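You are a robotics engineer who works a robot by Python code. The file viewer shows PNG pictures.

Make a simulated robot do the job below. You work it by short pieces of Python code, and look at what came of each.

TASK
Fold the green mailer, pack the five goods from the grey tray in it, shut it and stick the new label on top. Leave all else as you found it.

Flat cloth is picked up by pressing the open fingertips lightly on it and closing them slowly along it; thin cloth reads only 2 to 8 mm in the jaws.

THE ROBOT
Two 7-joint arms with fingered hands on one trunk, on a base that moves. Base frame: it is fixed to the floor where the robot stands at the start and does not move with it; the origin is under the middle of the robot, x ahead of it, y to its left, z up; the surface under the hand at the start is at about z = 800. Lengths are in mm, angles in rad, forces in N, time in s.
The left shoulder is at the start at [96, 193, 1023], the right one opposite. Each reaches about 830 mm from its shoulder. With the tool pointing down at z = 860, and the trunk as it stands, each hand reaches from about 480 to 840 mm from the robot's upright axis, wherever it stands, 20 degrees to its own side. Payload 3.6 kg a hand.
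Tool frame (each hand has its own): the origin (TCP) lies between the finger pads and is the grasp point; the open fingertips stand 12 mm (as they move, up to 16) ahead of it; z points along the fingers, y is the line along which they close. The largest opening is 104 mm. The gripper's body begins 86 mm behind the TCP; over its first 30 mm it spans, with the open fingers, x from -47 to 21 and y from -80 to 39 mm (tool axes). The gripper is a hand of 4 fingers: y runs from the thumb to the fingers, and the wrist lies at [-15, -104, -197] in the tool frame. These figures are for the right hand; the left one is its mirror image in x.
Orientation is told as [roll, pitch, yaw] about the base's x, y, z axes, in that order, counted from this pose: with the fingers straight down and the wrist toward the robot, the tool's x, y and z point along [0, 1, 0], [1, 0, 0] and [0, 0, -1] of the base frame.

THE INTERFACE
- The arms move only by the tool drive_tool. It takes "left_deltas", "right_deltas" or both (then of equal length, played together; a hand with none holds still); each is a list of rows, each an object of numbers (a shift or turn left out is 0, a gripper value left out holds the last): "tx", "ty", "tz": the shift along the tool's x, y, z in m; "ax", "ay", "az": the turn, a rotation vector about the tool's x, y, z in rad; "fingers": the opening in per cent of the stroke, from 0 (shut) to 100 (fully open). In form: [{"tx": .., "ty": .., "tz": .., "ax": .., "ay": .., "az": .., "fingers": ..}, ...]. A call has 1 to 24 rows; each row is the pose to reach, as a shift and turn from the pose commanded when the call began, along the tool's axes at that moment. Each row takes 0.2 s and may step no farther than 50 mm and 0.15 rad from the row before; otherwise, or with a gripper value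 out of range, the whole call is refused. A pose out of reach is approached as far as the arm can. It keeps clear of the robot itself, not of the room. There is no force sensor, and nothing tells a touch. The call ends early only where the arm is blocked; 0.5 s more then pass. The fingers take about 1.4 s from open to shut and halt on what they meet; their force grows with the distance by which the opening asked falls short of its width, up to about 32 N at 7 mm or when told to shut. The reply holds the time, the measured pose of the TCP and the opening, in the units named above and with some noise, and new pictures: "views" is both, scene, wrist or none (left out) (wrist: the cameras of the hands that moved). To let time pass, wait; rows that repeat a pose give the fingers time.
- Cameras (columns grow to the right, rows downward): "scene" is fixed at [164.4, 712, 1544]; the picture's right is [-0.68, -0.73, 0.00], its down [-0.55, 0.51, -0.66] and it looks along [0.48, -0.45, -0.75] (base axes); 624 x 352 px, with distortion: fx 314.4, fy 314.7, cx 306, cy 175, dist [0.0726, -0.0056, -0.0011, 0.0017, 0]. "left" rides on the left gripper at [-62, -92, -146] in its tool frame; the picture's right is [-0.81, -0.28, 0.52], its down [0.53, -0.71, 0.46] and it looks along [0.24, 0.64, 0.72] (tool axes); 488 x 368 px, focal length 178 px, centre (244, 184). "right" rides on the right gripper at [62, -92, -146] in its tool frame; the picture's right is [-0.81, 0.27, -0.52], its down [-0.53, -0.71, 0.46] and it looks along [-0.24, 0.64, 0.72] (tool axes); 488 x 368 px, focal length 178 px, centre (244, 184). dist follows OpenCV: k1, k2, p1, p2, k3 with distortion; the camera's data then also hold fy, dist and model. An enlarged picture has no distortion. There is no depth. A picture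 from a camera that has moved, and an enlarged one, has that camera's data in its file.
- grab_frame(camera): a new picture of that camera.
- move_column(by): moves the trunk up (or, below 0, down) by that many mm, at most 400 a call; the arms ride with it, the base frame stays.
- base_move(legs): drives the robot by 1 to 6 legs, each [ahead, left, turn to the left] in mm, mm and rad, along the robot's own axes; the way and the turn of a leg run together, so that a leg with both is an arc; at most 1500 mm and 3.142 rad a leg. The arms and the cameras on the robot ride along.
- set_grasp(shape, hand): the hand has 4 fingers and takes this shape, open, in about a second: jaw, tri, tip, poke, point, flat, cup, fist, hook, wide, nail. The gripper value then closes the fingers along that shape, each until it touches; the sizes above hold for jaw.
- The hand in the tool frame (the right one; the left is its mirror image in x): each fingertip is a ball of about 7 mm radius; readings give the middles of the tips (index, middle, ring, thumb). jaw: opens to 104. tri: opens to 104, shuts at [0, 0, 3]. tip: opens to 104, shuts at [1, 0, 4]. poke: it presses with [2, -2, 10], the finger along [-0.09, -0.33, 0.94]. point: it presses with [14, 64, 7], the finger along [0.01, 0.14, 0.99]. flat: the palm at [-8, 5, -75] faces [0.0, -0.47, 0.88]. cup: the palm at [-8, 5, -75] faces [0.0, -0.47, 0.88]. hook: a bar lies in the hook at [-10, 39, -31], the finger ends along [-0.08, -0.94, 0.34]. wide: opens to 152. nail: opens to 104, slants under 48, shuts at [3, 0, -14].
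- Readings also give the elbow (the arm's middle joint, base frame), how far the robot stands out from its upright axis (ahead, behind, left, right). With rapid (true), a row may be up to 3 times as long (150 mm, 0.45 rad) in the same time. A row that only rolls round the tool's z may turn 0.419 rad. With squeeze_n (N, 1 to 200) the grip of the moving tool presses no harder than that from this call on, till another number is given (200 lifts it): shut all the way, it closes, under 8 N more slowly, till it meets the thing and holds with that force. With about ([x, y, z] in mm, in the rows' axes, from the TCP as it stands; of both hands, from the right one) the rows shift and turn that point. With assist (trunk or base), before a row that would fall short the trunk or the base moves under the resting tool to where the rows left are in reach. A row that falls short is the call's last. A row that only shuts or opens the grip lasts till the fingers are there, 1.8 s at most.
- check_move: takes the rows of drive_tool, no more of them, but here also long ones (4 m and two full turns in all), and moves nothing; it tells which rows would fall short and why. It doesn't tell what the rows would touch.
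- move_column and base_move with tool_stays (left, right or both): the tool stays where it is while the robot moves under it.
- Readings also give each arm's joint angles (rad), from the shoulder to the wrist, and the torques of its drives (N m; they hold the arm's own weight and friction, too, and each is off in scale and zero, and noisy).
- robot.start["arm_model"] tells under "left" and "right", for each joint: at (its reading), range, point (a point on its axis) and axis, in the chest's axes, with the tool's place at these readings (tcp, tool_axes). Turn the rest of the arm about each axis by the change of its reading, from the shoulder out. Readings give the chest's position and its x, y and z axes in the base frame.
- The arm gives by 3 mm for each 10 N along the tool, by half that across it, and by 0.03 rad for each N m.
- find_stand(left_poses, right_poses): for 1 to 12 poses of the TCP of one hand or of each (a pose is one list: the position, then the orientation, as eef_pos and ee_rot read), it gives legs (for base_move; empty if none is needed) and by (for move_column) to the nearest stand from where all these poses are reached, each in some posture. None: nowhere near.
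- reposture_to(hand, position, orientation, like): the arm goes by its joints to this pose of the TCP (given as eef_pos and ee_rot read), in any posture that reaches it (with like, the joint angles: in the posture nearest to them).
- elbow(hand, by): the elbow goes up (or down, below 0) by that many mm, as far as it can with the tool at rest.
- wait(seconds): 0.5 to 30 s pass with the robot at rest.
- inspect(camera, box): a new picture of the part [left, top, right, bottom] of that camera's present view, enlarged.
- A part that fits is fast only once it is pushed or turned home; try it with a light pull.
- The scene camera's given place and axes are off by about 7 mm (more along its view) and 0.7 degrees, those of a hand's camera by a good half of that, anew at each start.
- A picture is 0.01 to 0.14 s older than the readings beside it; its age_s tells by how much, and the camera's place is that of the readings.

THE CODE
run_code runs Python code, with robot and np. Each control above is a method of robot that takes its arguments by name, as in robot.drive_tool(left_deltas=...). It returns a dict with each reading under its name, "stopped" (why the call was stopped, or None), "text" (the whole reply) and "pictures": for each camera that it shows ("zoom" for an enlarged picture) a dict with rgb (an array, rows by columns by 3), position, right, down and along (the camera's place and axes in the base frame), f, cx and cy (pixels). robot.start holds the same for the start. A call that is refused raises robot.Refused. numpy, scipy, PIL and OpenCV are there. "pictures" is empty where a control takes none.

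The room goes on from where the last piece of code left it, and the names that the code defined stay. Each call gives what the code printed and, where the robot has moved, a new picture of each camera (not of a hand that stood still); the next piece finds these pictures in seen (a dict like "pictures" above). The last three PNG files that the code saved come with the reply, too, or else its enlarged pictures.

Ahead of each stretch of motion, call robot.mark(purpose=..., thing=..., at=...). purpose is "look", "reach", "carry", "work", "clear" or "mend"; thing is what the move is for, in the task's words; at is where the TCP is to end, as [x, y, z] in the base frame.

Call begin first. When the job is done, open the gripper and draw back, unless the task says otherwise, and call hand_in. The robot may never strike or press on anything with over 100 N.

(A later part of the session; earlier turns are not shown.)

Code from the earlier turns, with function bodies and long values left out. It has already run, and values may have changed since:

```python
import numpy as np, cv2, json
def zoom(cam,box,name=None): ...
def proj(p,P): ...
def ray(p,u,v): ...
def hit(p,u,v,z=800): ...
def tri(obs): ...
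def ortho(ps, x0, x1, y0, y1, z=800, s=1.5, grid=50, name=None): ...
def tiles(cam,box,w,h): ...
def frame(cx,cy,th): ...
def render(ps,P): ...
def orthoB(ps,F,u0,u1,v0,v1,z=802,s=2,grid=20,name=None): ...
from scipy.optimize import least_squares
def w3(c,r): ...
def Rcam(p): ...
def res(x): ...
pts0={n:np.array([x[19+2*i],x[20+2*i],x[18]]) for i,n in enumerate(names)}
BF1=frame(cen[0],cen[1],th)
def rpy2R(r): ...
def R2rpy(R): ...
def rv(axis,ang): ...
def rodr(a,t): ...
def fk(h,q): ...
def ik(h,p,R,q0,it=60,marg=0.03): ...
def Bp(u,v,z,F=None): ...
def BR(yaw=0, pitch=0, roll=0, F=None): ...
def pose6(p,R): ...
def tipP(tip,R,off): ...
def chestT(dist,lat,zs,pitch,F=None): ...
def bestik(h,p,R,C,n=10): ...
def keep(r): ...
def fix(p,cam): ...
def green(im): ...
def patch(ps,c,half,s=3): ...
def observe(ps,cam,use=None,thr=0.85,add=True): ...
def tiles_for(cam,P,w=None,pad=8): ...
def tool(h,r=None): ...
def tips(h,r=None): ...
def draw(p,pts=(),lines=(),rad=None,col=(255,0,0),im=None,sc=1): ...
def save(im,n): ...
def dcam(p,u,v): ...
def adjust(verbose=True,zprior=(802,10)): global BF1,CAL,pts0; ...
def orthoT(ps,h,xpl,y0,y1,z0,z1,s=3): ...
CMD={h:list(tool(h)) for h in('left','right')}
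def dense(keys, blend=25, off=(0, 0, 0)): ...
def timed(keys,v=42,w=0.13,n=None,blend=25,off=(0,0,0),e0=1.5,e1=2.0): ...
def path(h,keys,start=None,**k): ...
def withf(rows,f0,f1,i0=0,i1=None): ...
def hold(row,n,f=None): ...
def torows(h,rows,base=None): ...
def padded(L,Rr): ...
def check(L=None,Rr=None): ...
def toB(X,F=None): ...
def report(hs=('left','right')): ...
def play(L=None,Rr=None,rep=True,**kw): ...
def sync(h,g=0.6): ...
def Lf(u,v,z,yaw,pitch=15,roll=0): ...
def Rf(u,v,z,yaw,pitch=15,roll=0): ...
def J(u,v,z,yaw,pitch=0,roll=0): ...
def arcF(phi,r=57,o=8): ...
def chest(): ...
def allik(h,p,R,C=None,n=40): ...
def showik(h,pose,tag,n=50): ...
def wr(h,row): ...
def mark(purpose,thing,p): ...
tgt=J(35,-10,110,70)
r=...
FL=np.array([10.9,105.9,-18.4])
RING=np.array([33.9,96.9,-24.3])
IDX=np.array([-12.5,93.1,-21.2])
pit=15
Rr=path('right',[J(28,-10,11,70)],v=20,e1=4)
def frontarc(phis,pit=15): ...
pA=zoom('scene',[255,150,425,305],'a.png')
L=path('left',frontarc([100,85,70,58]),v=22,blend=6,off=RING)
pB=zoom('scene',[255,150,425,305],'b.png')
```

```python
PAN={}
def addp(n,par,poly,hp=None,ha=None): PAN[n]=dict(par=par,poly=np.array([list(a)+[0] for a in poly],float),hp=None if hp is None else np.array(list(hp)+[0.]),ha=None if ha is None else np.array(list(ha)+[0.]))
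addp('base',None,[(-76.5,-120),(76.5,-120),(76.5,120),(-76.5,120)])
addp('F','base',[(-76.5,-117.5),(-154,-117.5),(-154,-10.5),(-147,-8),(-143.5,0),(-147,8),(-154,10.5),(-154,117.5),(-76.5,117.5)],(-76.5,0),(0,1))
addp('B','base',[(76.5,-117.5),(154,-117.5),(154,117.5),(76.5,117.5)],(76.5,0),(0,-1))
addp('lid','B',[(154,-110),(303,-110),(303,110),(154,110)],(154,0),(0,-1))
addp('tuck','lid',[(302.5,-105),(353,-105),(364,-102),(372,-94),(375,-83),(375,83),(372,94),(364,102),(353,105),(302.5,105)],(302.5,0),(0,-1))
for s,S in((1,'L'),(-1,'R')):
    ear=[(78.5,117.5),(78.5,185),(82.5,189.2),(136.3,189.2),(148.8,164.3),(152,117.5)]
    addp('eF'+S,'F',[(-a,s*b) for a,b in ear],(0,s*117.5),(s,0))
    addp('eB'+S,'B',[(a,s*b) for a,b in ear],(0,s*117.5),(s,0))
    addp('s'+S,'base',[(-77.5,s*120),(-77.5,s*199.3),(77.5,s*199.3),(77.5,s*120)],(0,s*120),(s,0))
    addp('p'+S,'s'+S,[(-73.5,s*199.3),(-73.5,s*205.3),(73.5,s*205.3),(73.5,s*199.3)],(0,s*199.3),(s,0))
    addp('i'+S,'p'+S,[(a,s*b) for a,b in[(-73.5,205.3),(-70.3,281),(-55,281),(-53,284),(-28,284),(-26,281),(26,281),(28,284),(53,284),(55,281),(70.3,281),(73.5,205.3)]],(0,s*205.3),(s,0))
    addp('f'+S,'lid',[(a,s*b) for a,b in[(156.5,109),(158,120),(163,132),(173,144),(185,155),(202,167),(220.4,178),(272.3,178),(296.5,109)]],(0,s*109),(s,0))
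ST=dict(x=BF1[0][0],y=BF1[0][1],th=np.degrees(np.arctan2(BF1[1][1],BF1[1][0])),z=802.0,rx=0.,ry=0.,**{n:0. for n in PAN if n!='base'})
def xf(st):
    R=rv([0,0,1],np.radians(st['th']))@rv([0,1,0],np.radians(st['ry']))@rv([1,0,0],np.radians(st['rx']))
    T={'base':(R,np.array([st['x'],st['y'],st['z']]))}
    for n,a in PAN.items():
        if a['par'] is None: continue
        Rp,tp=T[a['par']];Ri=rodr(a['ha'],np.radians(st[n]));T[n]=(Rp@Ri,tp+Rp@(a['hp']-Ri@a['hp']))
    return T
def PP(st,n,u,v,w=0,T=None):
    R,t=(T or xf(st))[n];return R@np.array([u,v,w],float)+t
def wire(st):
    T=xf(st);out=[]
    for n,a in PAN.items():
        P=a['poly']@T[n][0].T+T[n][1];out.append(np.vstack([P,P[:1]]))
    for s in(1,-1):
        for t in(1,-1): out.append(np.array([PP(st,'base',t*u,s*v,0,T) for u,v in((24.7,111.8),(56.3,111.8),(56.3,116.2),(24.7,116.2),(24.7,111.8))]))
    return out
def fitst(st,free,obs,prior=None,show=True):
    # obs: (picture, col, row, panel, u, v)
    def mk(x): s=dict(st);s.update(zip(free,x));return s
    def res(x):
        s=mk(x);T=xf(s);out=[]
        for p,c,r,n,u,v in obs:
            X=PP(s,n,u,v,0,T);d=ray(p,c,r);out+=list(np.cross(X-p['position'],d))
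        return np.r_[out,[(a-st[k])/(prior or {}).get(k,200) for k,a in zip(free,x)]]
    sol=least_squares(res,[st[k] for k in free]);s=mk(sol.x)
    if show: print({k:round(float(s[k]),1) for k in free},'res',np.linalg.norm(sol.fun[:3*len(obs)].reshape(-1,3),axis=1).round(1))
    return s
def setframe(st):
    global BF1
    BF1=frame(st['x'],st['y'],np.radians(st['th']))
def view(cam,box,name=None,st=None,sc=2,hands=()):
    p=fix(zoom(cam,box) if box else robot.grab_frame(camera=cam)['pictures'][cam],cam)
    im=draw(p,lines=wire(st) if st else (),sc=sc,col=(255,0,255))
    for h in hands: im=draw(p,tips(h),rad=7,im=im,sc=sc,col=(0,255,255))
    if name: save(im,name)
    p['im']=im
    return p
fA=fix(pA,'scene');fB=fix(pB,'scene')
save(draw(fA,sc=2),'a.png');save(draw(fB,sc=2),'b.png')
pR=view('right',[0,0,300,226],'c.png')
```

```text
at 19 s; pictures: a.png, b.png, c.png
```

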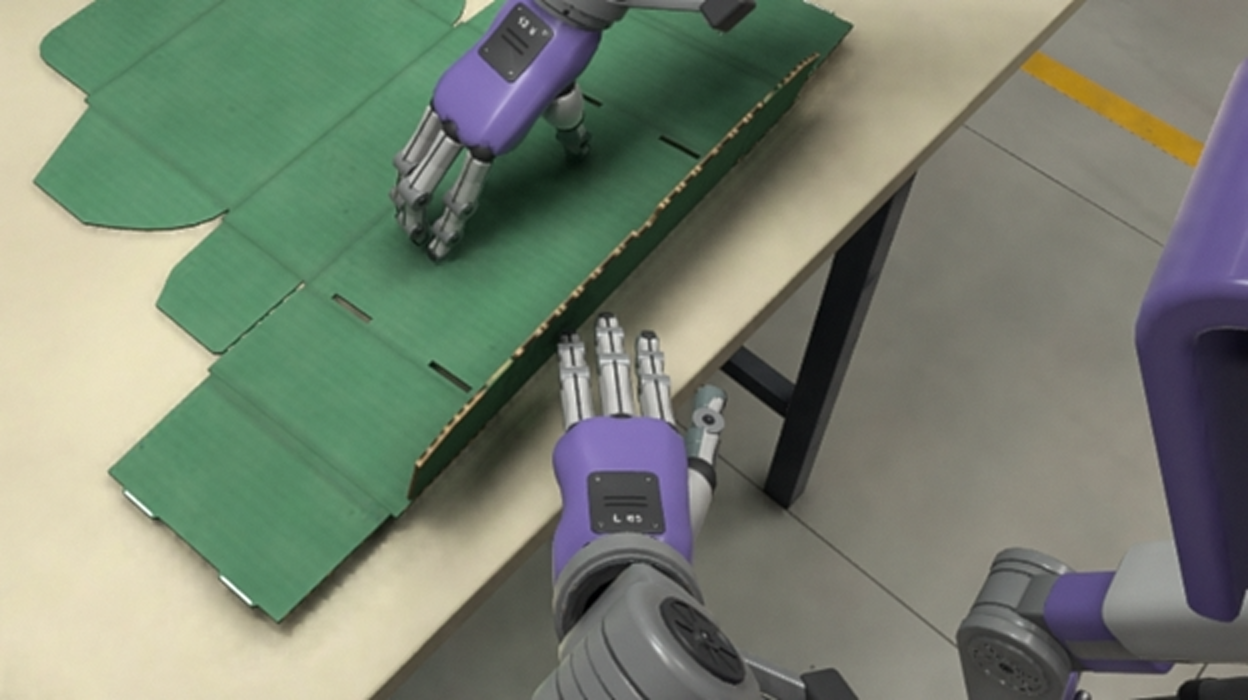

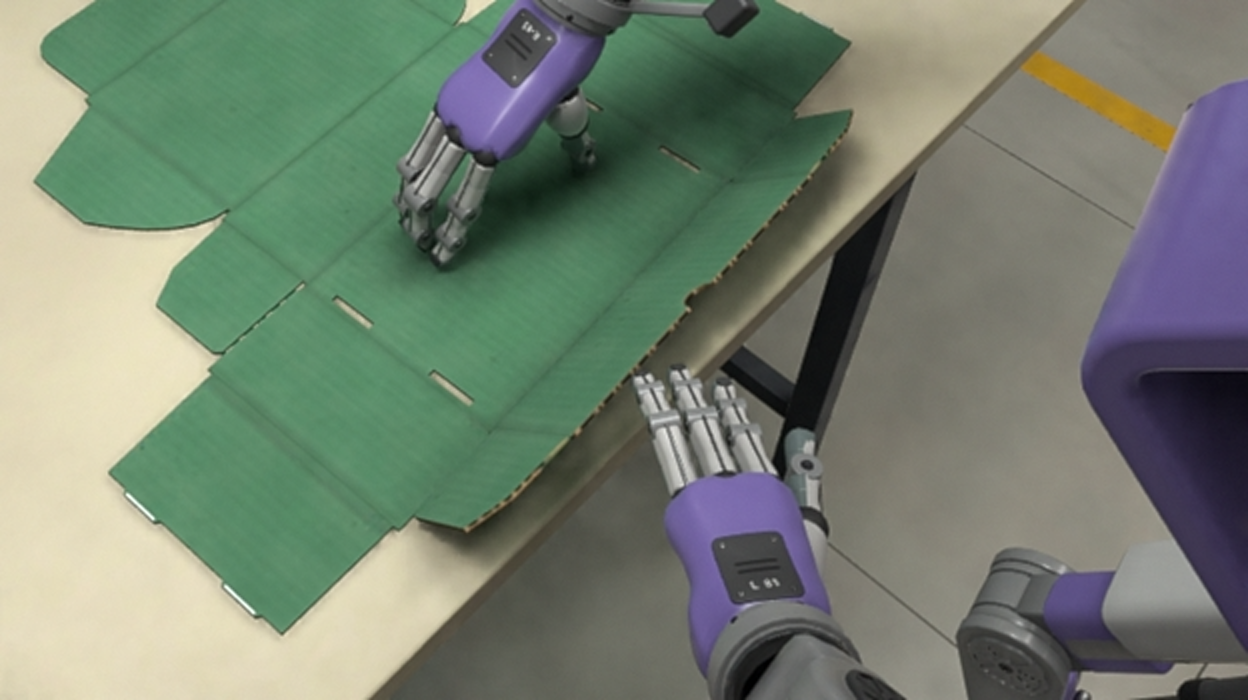

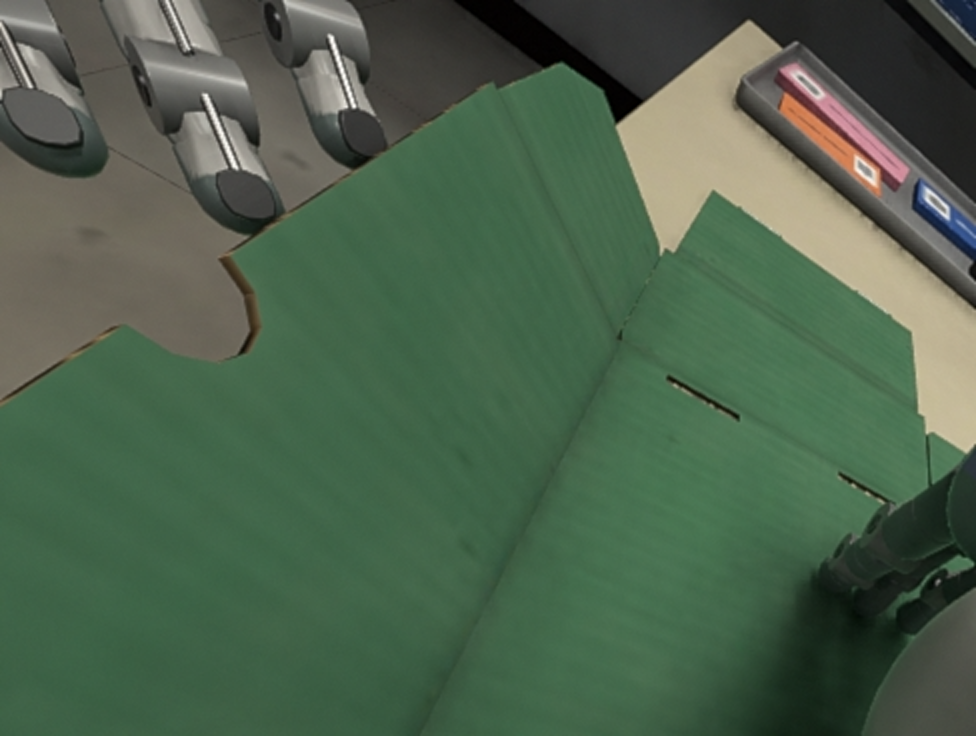

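```python
def ob(p,L,sc=2): return [(p,c/sc,r/sc,n,u,v) for c,r,n,u,v in L]
oB=ob(fB,[(34,181,'fL',272.3,178),(85,99,'lid',303,110),(156,304,'eBL',136.3,189.2),(109,472,'iL',70.3,281),(281,633,'iL',-70.3,281),(850,42,'iR',-70.3,-281),(464,527,'eFL',-136.3,189.2),(849,111,'eFR',-136.3,-189.2),(698,170,'base',-56.3,-114),(470,403,'base',-56.3,114)])+ob(pR,[(494,84,'F',-154,117.5),(231,255,'F',-154,10.5),(123,324,'F',-154,-10.5),(558,63,'eFL',-148.8,164.3),(713,191,'iL',-70.3,281)])
ST=fitst(dict(ST,F=40),['x','y','th','F','eFL','eFR'],oB)
oA=ob(fA,[(108,471,'iL',70.3,281),(277,621,'iL',-70.3,281),(852,25,'iR',-70.3,-281),(415,464,'eFL',-136.3,189.2),(816,54,'eFR',-136.3,-189.2),(698,157,'base',-56.3,-114),(469,390,'base',-56.3,114),(335,295,'base',56.3,114)])
sA=fitst(dict(ST,F=60),['x','y','z','th','ry','rx','F'],oA)
save(draw(fB,lines=wire(ST),sc=2,col=(255,0,255)),'a.png');save(draw(fA,lines=wire(sA),sc=2,col=(255,0,255)),'b.png')
report()
```

```text
{'x': 550.0, 'y': 320.7, 'th': 6.2, 'F': 46.0, 'eFL': -0.3, 'eFR': -0.7} res [0.6 0.6 0.5 0.7 0.2 0.2 0.7 2.2 0.5 0.6 0.6 1.  0.2 1.1 0.6]
{'x': 552.8, 'y': 319.0, 'z': 806.0, 'th': 6.0, 'ry': 5.3, 'rx': -0.6, 'F': 74.5} res [0.8 0.1 0.5 0.2 0.8 0.1 0.3 1. ]
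left tcpB [-194.7  134.3   -3. ] err [0.5 0.4 0.5] [0.007 0.001 0.   ] gap 0.0 tips [[-10.9, 94.0, -21.2], [10.9, 105.9, -18.4], [32.3, 101.0, -32.5], [-40.5, 56.0, -46.6]]
   tipsB [[-148.8, 61.3, 41.3], [-124.2, 65.8, 41.8], [-113.0, 85.8, 54.3], [-199.2, 75.7, 56.1]]
   q [-0.325, 0.387, 0.089, 2.328, 1.012, -0.915, -0.909] tau [-1.24, 1.71, 1.92, 4.97, 0.89, 0.79, -0.14] elbowB [-566.  308.  187.]
right tcpB [31.7 -9.  13.5] err [3.4 1.9 2.5] [ 0.013 -0.007 -0.004] gap 99.3 tips [[6.1, 59.3, 2.7], [-9.7, 57.3, 4.2], [-27.6, 60.3, 0.3], [1.2, -61.0, 2.2]]
   tipsB [[46.5, 48.8, 11.6], [60.7, 41.4, 10.2], [78.5, 38.0, 14.2], [9.5, -65.8, 10.4]]
   q [1.389, 0.565, -1.415, 1.588, 1.244, -0.768, -0.286] tau [16.61, 1.82, 6.01, 1.73, 0.07, -0.12, -0.07] elbowB [-160. -341.  270.]
t 18.8 chest [132.9, 207.6, 1227.1]
at 19 s; pictures: a.png, b.png
```

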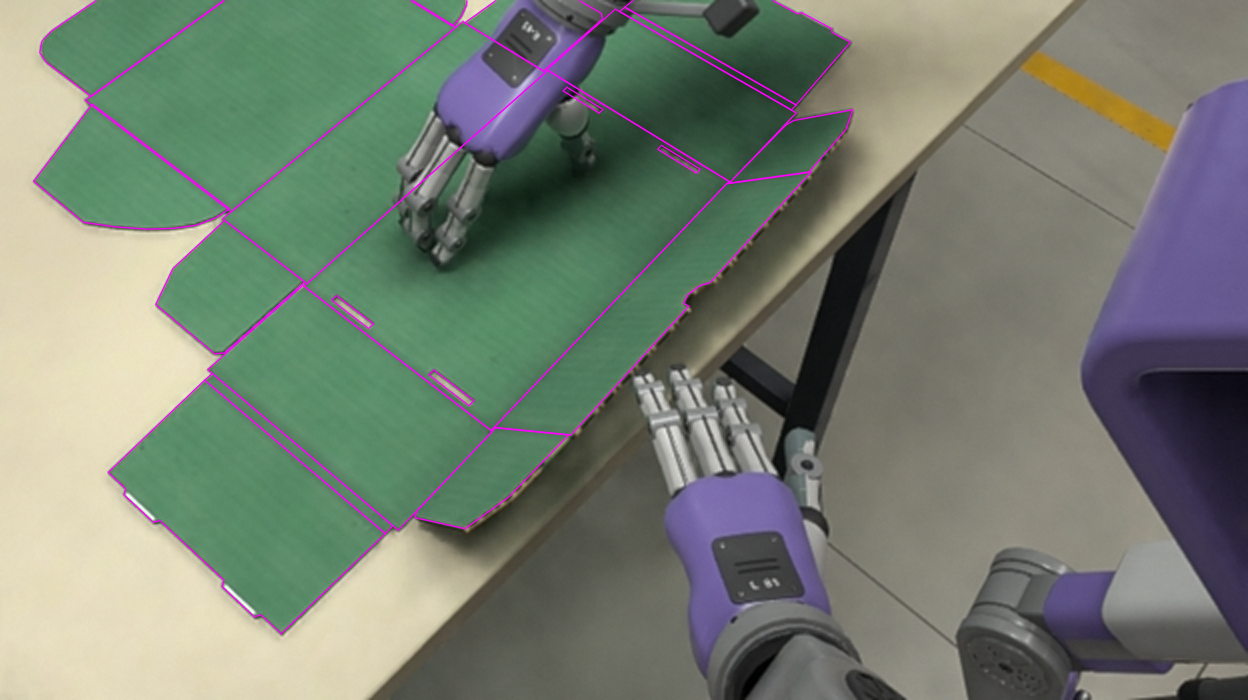

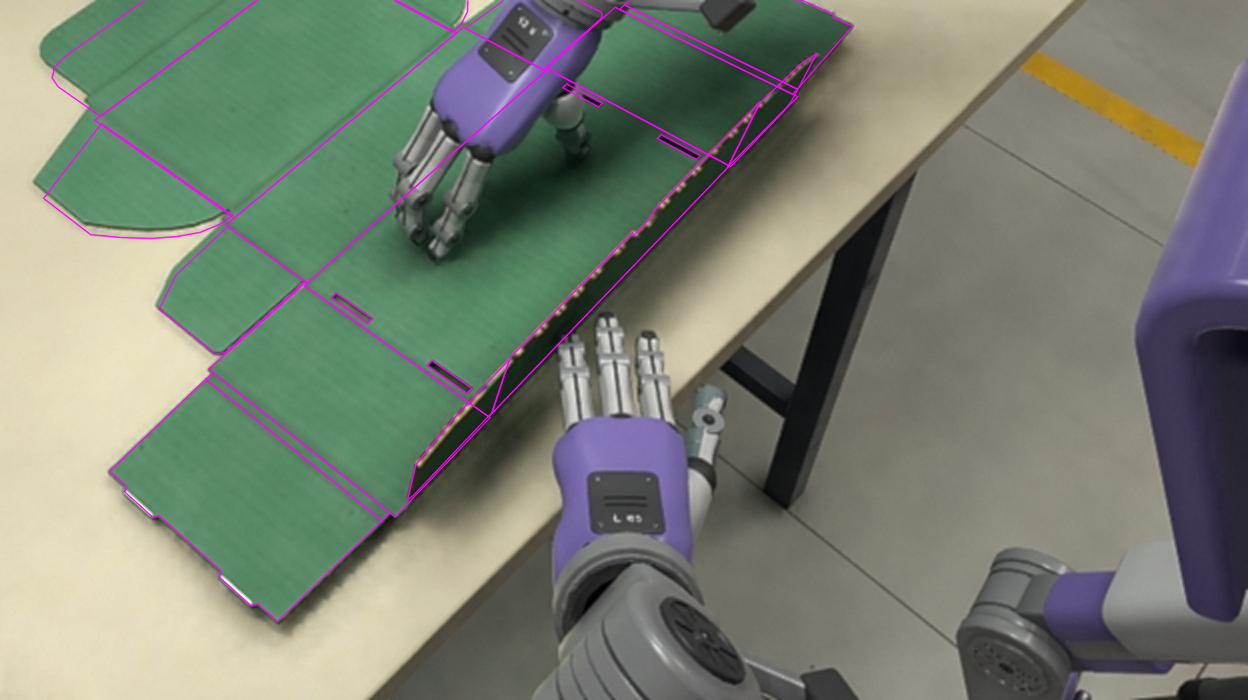

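```python
setframe(ST)
print(toB(tips('right')).round(),toB(tips('left')).round())
def frontarc(phis,pit=15,r=60,o=9,v=62):
    out=[]
    for a in phis:
        yaw=np.interp(a,[45,110],[-30,-40]);R=BR(yaw,pit);u,z=arcF(a,r,o)
        out.append(tipP(Bp(u,v,z+1),R,RING))
    return out
k=frontarc([42]);mid=(CMD['left'][0]-6*BF1[1]+np.array([0,0,-10]),CMD['left'][1])
L=path('left',[mid]+k,v=12,blend=6,off=RING)
Rr=path('right',[(CMD['right'][0]+np.array([0,0,-5.]),CMD['right'][1])],v=2.5)
L2=path('left',frontarc(range(50,123,12)),start=L[-1],v=16,blend=6,off=RING)
print(check(L+L2,Rr))
mark('mend','green mailer front wall',L2[-1][0])
play(L,Rr);
```

```text
[[ 21.  52.  12.]
 [ 36.  47.  10.]
 [ 54.  46.  14.]
 [  1. -67.  10.]] [[-174.   36.   41.]
 [-151.   44.   42.]
 [-143.   65.   54.]
 [-226.   43.   56.]]
every row is in reach
left tcpB [-219.    77.6  -13.4] err [ 0.5  1.3 -0.3] [ 0.002  0.002 -0.001] gap 0.0 tips [[-10.8, 95.6, -23.8], [10.9, 105.9, -18.4], [31.8, 96.2, -23.0], [-40.5, 56.0, -46.6]]
   tipsB [[-149.7, 25.0, 34.1], [-129.1, 38.1, 31.5], [-127.7, 61.4, 33.5], [-202.8, 21.3, 45.9]]
   q [-0.344, 0.206, -0.002, 2.334, 0.716, -0.827, -0.75] tau [-2.13, 0.73, 0.77, 4.49, 0.78, 1.06, -0.04] elbowB [-632.  160.  180.]
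right tcpB [13.2 -7.2 11.9] err [2.2 1.7 5.9] [ 0.024 -0.01  -0.001] gap 97.9 tips [[6.1, 59.3, 2.7], [-11.9, 57.5, 2.7], [-27.6, 60.3, 0.3], [0.1, -60.6, 1.0]]
   tipsB [[19.2, 52.2, 10.6], [36.5, 46.8, 10.7], [52.4, 46.3, 13.3], [0.9, -66.5, 9.4]]
   q [1.375, 0.565, -1.415, 1.58, 1.246, -0.75, -0.298] tau [12.53, 0.94, 2.06, 0.32, -0.19, -0.74, -0.03] elbowB [-132. -365.  269.]
t 20.5 chest [131.9, 207.5, 1229.9]
at 21 s; pictures: scene, left
```

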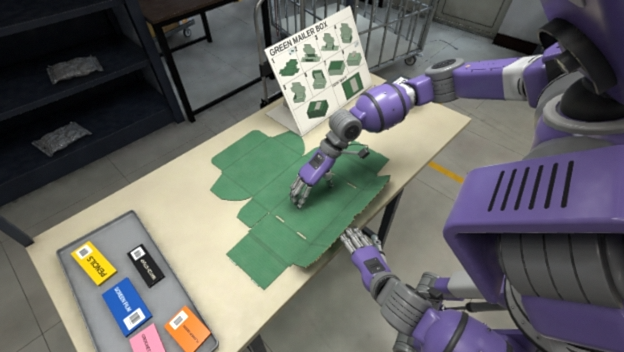

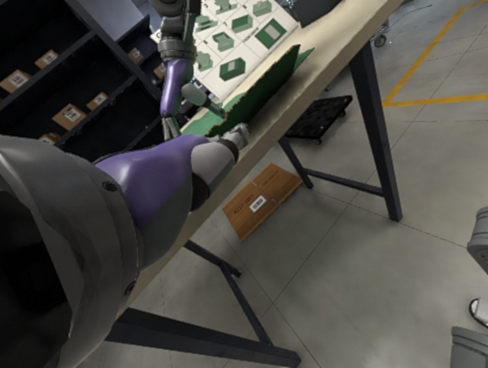

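```python
L2=path('left',frontarc(list(range(50,123,12))),v=16,blend=6,off=RING)
mark('work','green mailer front wall',L2[-1][0])
play(L2);report(['right'])
fA=view('scene',[255,150,425,305],'a.png',dict(ST,F=120))
L=path('left',frontarc([105,90,75,65]),v=22,blend=6,off=RING)
play(L)
fB=view('scene',[255,150,425,305],'b.png',dict(ST,F=90))
```

```text
left tcpB [-142.1   92.4   10.7] err [-1.1  0.1  1.6] [ 0.004 -0.009 -0.006] gap 95.9 tips [[-10.8, 95.6, -23.8], [10.9, 105.9, -18.4], [33.1, 102.4, -28.7], [-40.5, 56.0, -46.6]]
   tipsB [[-83.9, 28.2, 58.8], [-61.2, 37.4, 56.5], [-51.5, 58.2, 65.7], [-136.9, 34.1, 70.1]]
   q [0.016, 0.349, -0.024, 2.22, 0.867, -1.045, -0.71] tau [2.51, 1.58, 2.85, 3.93, 0.43, 1.28, 0.05] elbowB [-535.  221.  137.]
t 22.6 chest [132.7, 205.7, 1227.0]
right tcpB [13.1 -7.7 12. ] err [2.2 1.2 6. ] [ 0.021 -0.011 -0.003] gap 94.8 tips [[6.1, 59.3, 2.7], [-11.5, 60.1, 2.9], [-27.6, 60.3, 0.3], [-0.8, -58.3, 1.3]]
   tipsB [[19.3, 51.7, 10.6], [36.6, 48.9, 10.5], [52.4, 45.7, 13.3], [2.1, -64.9, 9.4]]
   q [1.382, 0.567, -1.414, 1.588, 1.241, -0.761, -0.29] tau [13.05, 0.52, 1.98, 0.81, -0.04, -0.72, 0.0] elbowB [-127. -365.  265.]
t 22.6 chest [132.7, 205.7, 1227.0]
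left tcpB [-202.8   81.4    4.5] err [-1.2 -0.   0.5] [-0.004 -0.    -0.001] gap 95.9 tips [[-10.8, 95.6, -23.8], [10.9, 105.9, -18.4], [33.2, 97.2, -23.2], [-40.5, 56.0, -46.6]]
   tipsB [[-136.6, 25.4, 52.5], [-115.2, 37.3, 49.9], [-111.1, 61.3, 52.1], [-189.8, 24.7, 64.3]]
   q [-0.267, 0.257, 0.014, 2.356, 0.759, -0.918, -0.714] tau [-1.31, 0.88, 1.33, 4.52, 0.68, 0.89, -0.06] elbowB [-611.  179.  168.]
t 25.1 chest [131.9, 207.4, 1227.9]
at 25 s; pictures: scene, right, left, a.png, b.png
```

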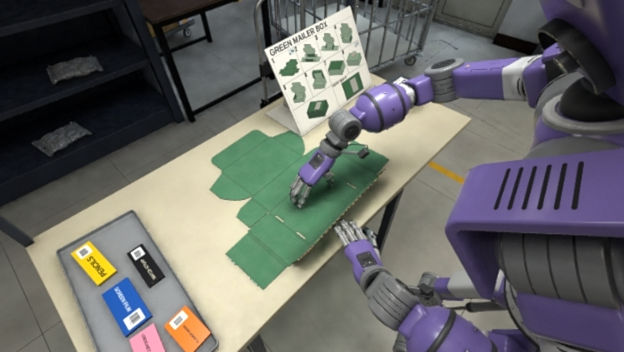

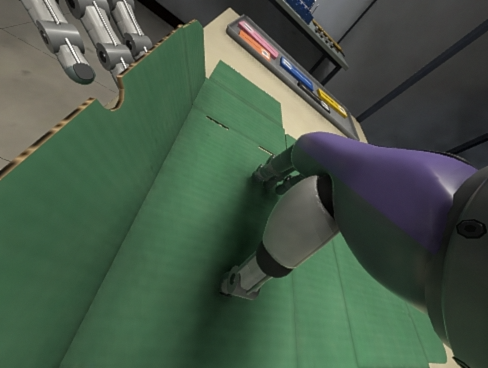

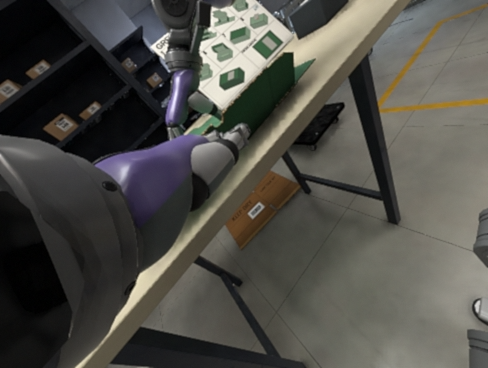

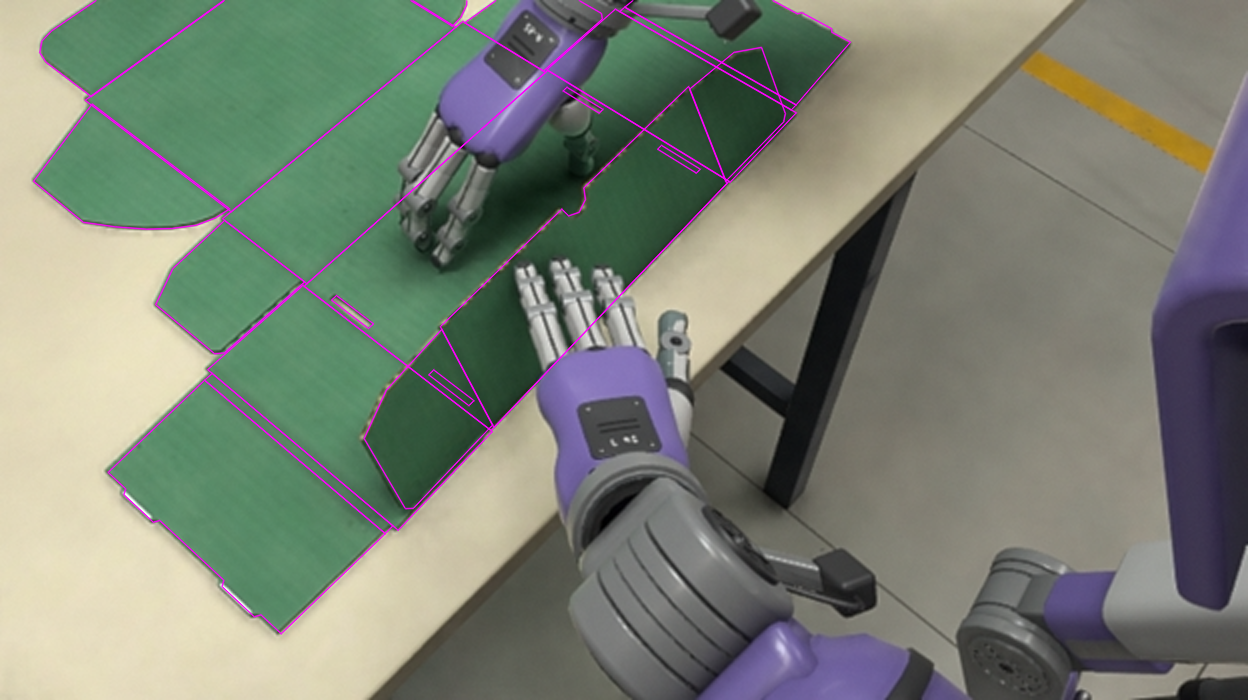

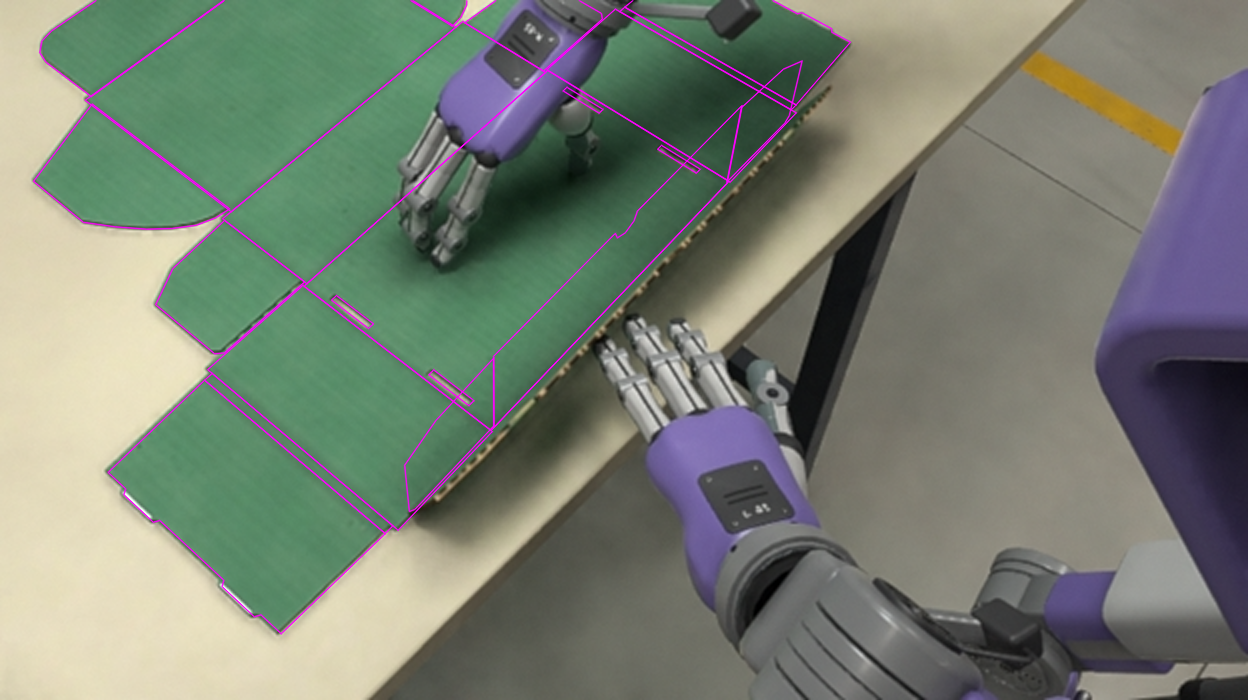

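```python
k=frontarc([50]);R_=k[0][1]
L=path('left',k+[tipP(Bp(-170,85,25),R_,RING)],v=18,blend=10,off=RING)
print(check(L))
mark('clear','green mailer front wall',L[-1][0])
play(L)
fB=view('scene',[255,150,425,305],'b.png',dict(ST,F=50))
```

```text
every row is in reach
left tcpB [-263.3  102.   -22.2] err [-1.1  1.3  1.4] [ 0.001 -0.001 -0.002] gap 95.9 tips [[-10.8, 95.6, -23.8], [10.9, 105.9, -18.4], [33.7, 99.0, -25.6], [-40.5, 56.0, -46.6]]
   tipsB [[-194.9, 48.4, 25.5], [-174.0, 61.2, 23.0], [-169.6, 85.1, 28.2], [-248.0, 45.6, 37.3]]
   q [-0.508, 0.337, 0.058, 2.325, 0.908, -0.66, -0.864] tau [-3.08, 0.53, 1.37, 4.9, 0.42, 0.49, 0.01] elbowB [-663.  196.  218.]
t 29.3 chest [131.9, 207.5, 1227.9]
at 30 s; pictures: scene, left, b.png
```

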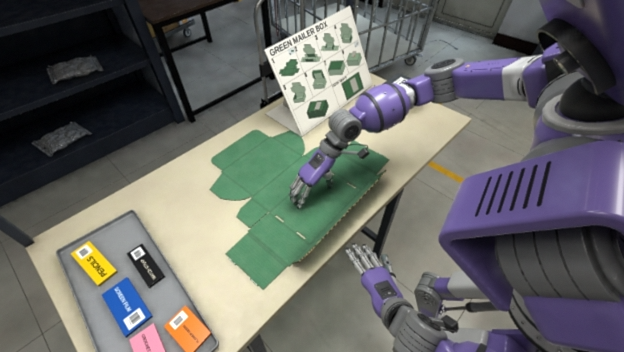

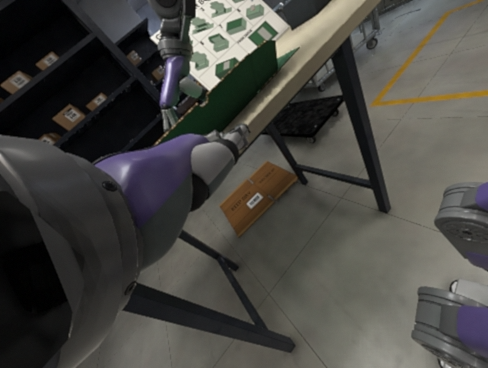

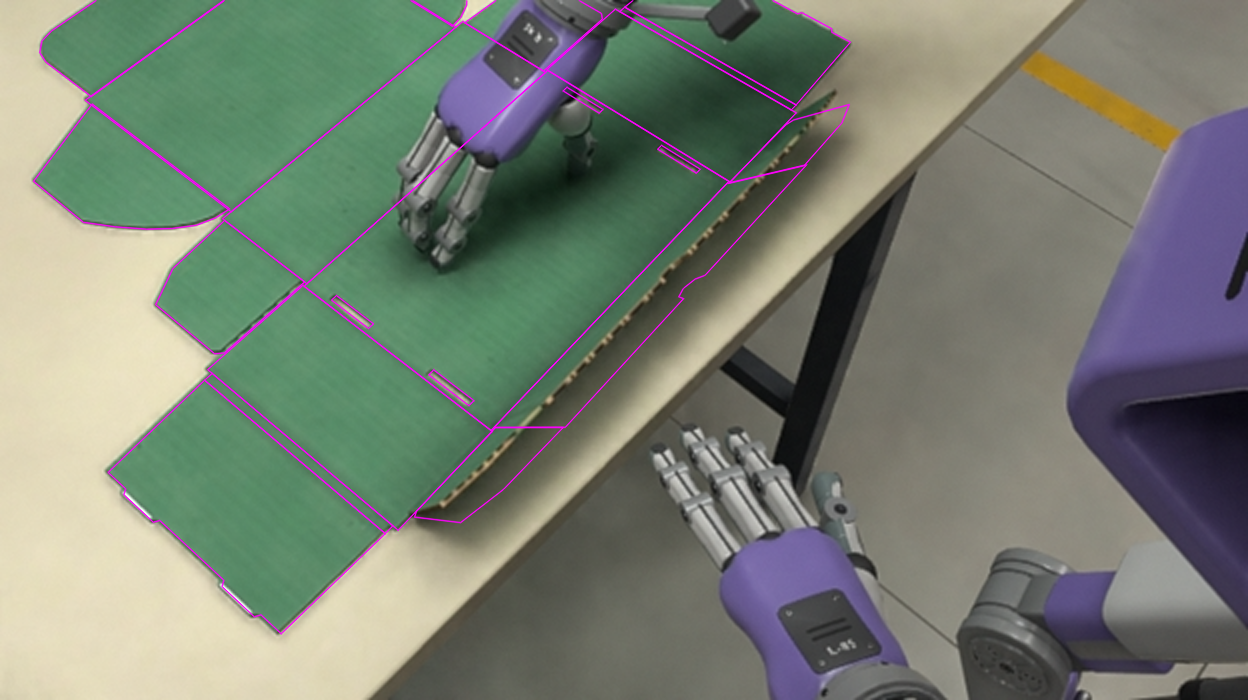

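```python
ST=fitst(dict(ST,F=62),['F'],ob(fB,[(440,505,'eFL',-136.3,189.2),(833,91,'eFR',-136.3,-189.2)]))
pR=view('right',[0,0,300,226],'c.png',ST)
pL=view('left',[130,20,330,170],'b.png',ST)
print(robot.grab_frame(camera='scene')['text'])
```

```text
{'F': 62.9} res [2.2 2.7]
taken
at 33 s; pictures: c.png, b.png
```

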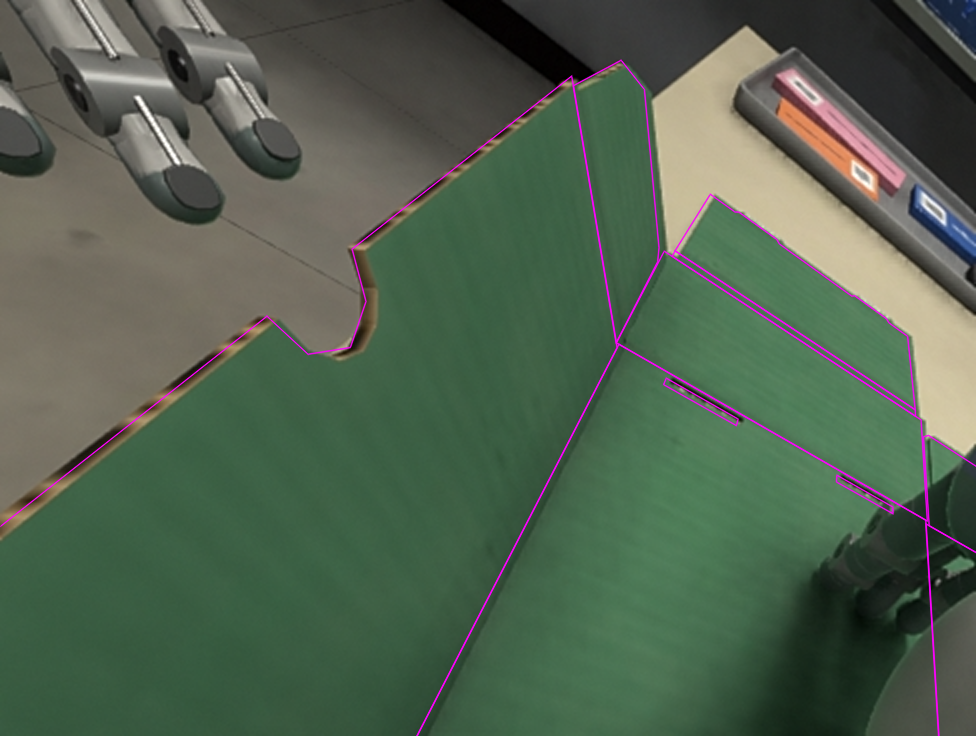

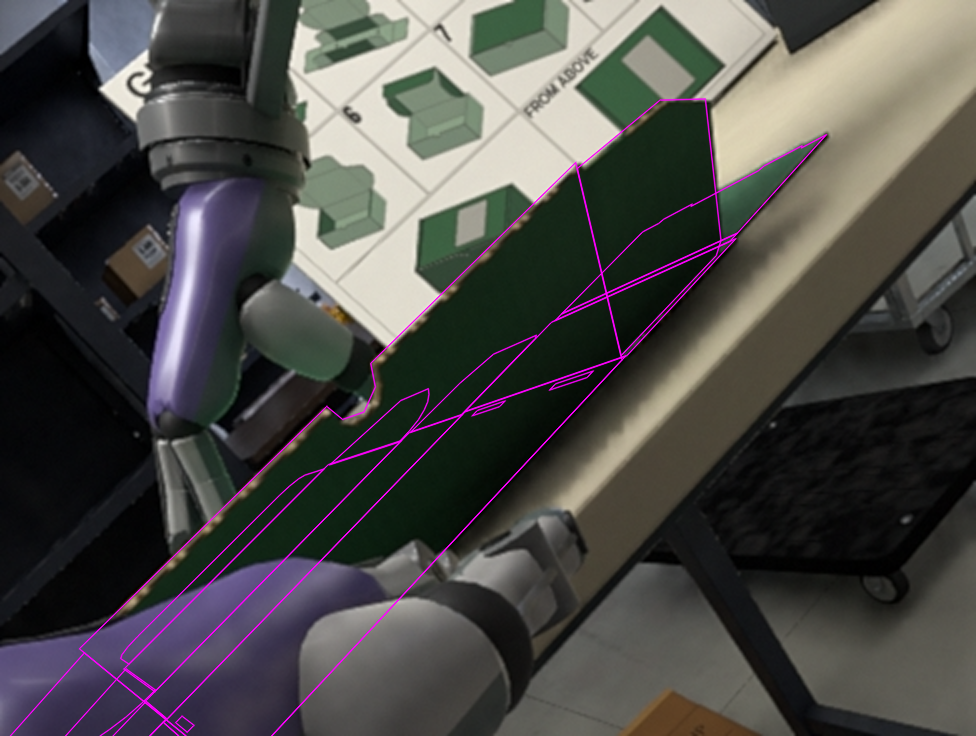

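```python
def frontarc(phis,r=60,o=9,v=62):
    out=[]
    for a in phis:
        yaw=np.interp(a,[45,110],[-30,-36]);R=BR(yaw,np.interp(a,[100,150],[15,2]));u,z=arcF(a,r,o)
        out.append(tipP(Bp(u,v,z+1),R,RING))
    return out
L2=path('left',frontarc(list(range(56,153,12))),v=26,blend=6,off=RING,e1=3)
L2+=hold(L2[-1],6)
print(len(L2),check(L2))
mark('work','green mailer front wall',L2[-1][0])
play(L2);report(['right'])
fA=view('scene',[255,150,425,305],'a.png',dict(ST,F=150))
L=path('left',frontarc([140,125,105,90,75,60])+[tipP(Bp(-150,80,50),BR(-30,15),RING)],v=28,blend=6,off=RING)
mark('clear','green mailer front wall',L[-1][0])
play(L)
fB=view('scene',[255,150,425,305],'b.png',dict(ST,F=90))
pR=view('right',[0,0,300,226],'c.png',dict(ST,F=90))
```

```text
15 every row is in reach
left tcpB [-127.5   90.9   14.9] err [-2.1 -0.3  4.5] [-0.003 -0.033 -0.013] gap 95.9 tips [[-10.8, 95.6, -23.8], [10.9, 105.9, -18.4], [33.2, 98.4, -25.1], [-40.5, 56.0, -46.6]]
   tipsB [[-58.9, 25.8, 44.7], [-37.4, 36.9, 40.3], [-30.5, 59.4, 46.8], [-109.7, 26.3, 64.5]]
   q [0.18, 0.276, -0.112, 2.239, 0.585, -1.33, -0.487] tau [4.5, 1.3, 1.82, 1.2, -0.48, 0.82, 0.23] elbowB [-487.  202.  119.]
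t 38.5 chest [130.8, 208.0, 1228.5]
right tcpB [14.1 -5.8 13.6] err [2.9 3.2 7.6] [ 0.021 -0.011 -0.003] gap 94.6 tips [[6.1, 59.3, 2.7], [-11.2, 59.4, 4.0], [-27.6, 60.3, 0.3], [-0.6, -56.3, 2.6]]
   tipsB [[20.2, 53.6, 12.2], [37.1, 50.2, 11.0], [53.3, 47.6, 14.9], [3.2, -61.0, 9.8]]
   q [1.382, 0.565, -1.414, 1.585, 1.241, -0.757, -0.291] tau [10.84, 1.62, 1.82, 1.21, 0.15, -0.89, -0.03] elbowB [-130. -363.  266.]
t 38.5 chest [130.8, 208.0, 1228.5]
left tcpB [-243.3   95.1    3. ] err [-0.8  0.7  1.6] [ 0.007 -0.001  0.001] gap 95.9 tips [[-10.8, 95.6, -23.8], [10.8, 106.1, -19.7], [33.2, 97.4, -24.5], [-40.5, 56.0, -46.6]]
   tipsB [[-174.1, 42.4, 50.5], [-153.6, 55.5, 49.4], [-150.8, 79.7, 51.9], [-227.2, 38.6, 62.2]]
   q [-0.447, 0.281, 0.065, 2.41, 0.789, -0.785, -0.744] tau [-2.22, 0.77, 1.23, 4.63, 0.49, 0.62, 0.07] elbowB [-651.  184.  200.]
t 40.7 chest [132.6, 206.5, 1227.3]
at 42 s; pictures: scene, left, a.png, b.png, c.png
```

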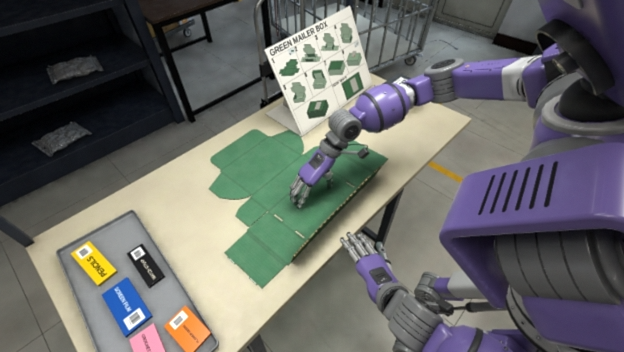

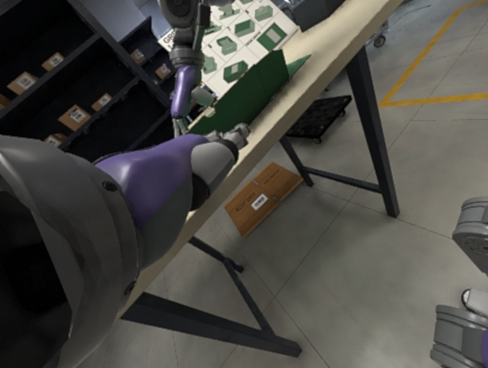

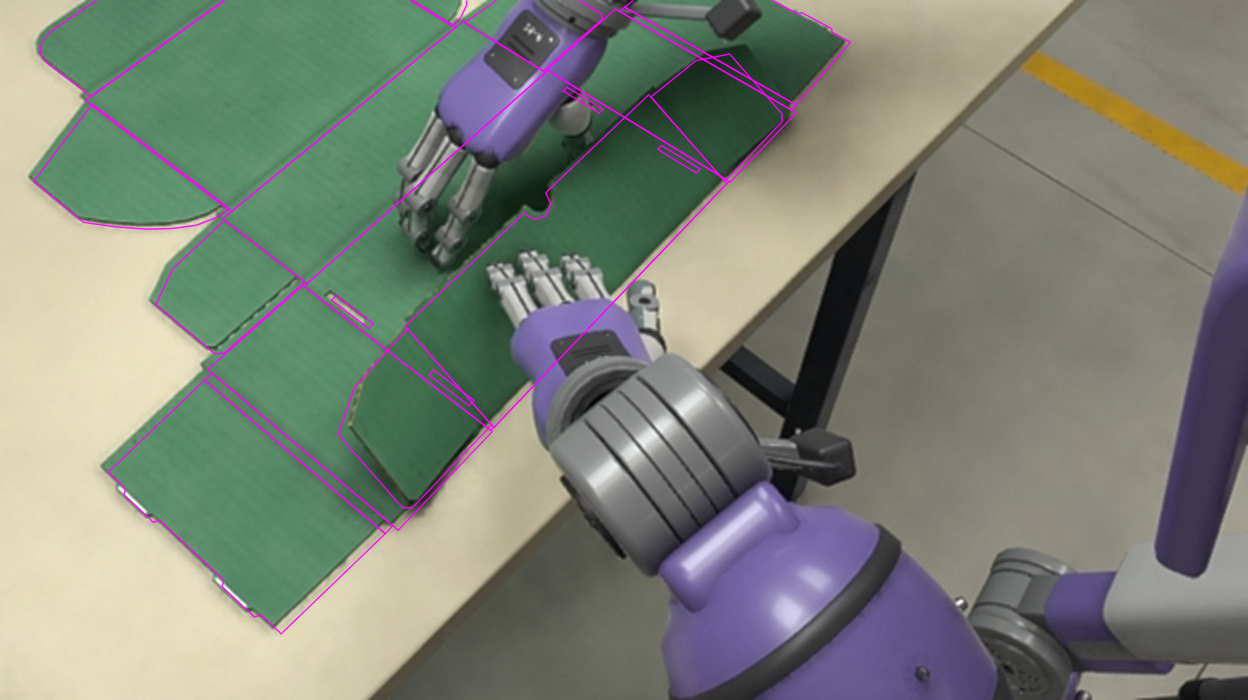

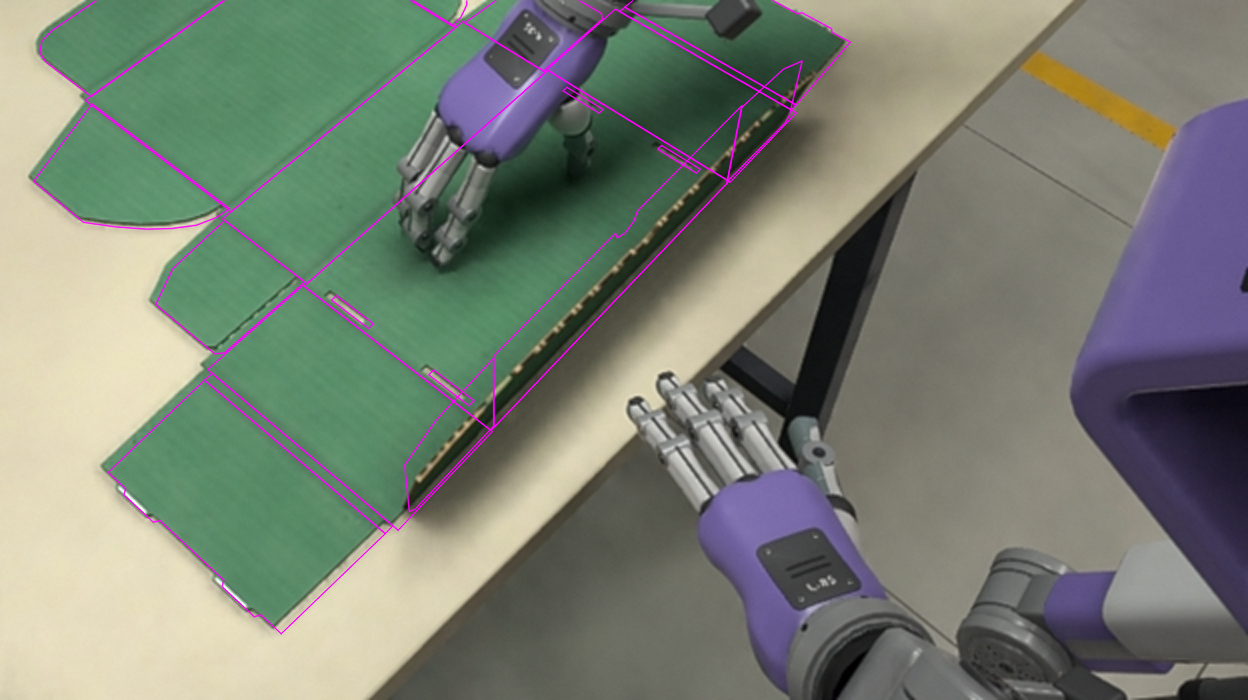

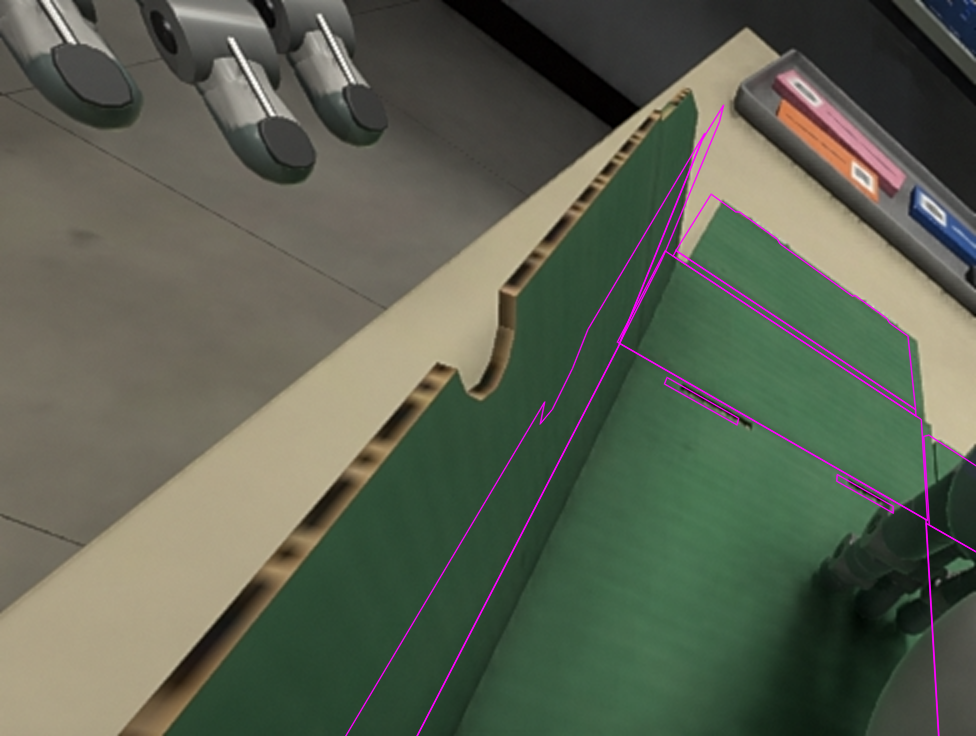

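```python
oB=ob(fB,[(30,177,'fL',272.3,178),(82,94,'lid',303,110),(151,299,'eBL',136.3,189.2),(102,466,'iL',70.3,281),(273,626,'iL',-70.3,281),(846,37,'iR',-70.3,-281),(417,481,'eFL',-136.3,189.2),(813,72,'eFR',-136.3,-189.2)])+ob(pR,[(661,113,'F',-154,117.5),(517,293,'F',-154,10.5),(457,369,'F',-154,-10.5),(721,203,'iL',-70.3,281)])
ST=fitst(dict(ST,F=75),['x','y','th','F'],oB);setframe(ST)
sA=fitst(dict(ST,F=140),['F','eFL','eFR'],ob(fA,[(408,317,'F',-154,117.5),(349,426,'eFL',-136.3,189.2),(654,89,'F',-154,-117.5),(744,45,'eFR',-136.3,-189.2),(547,188,'F',-154,-10.5)]))
```

```text
{'x': 554.7, 'y': 321.2, 'th': 6.0, 'F': 76.8} res [1.  1.  0.6 0.4 0.2 1.8 2.6 1.6 0.8 1.4 0.9 1.3]
{'F': 141.0, 'eFL': -12.0, 'eFR': -11.6} res [1.2 0.8 2.2 1.3 2.6]
at 42 s; pictures: none, as the robot has not moved
```

```python
def Fof(x,y,th): return frame(x,y,np.radians(th))
def JF(F,u,v,z,yaw,pitch=0,roll=0): return Bp(u,v,z,F),BR(yaw,pitch,roll,F)
def TF(F,off,u,v,z,yaw,pitch=15,roll=0): return tipP(Bp(u,v,z,F),BR(yaw,pitch,roll,F),off)
def arcB(phi,r=63,o=8):
    f=np.radians(phi);return 76.5+r*np.cos(f)+o*np.sin(f),2+r*np.sin(f)-o*np.cos(f)
def backarc(F,phis,v=92):
    out=[]
    for a in phis:
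        u,z=arcB(a);out.append(TF(F,IDX,u,v,max(z,9.5),np.interp(a,[10,90],[-90,-103]),np.interp(a,[10,90,140],[15,15,5]),np.interp(a,[30,110,140],[0,-40,-30])))
    return out
print((BR(-90,15,-40)@[-40.5,56,-46.6]-BR(-90,15,-40)@IDX).round())
for c in((505,290,28),(515,270,28),(520,260,22)):
    F=Fof(*c)
    Rr=path('right',[J(5,0,105,60),J(-100,70,115,0,8),J(-89,70,55,0,8),JF(F,-85,70,145,0,0,8),JF(F,-89,70,55,0,8),JF(F,-75,65,12,0,3)])
    L=path('left',[Lf(-150,260,90,-55),TF(F,IDX,100,270,60,-85),TF(F,IDX,140,225,10,-90)]+backarc(F,range(0,146,15)),off=IDX)
    print(c,check(L,Rr))
```

```text
[-16.  41.  29.]
(505, 290, 28) every row is in reach
(515, 270, 28) every row is in reach
(520, 260, 22) left hand would fall short: row 19, 20, 21 (row 19: the arm is stretched; short by 8.0 mm and 0.07 rad; another posture of the arm reaches the last pose; with assist the robot looks for a place from which the rows are in reach)
at 44 s; pictures: scene
```

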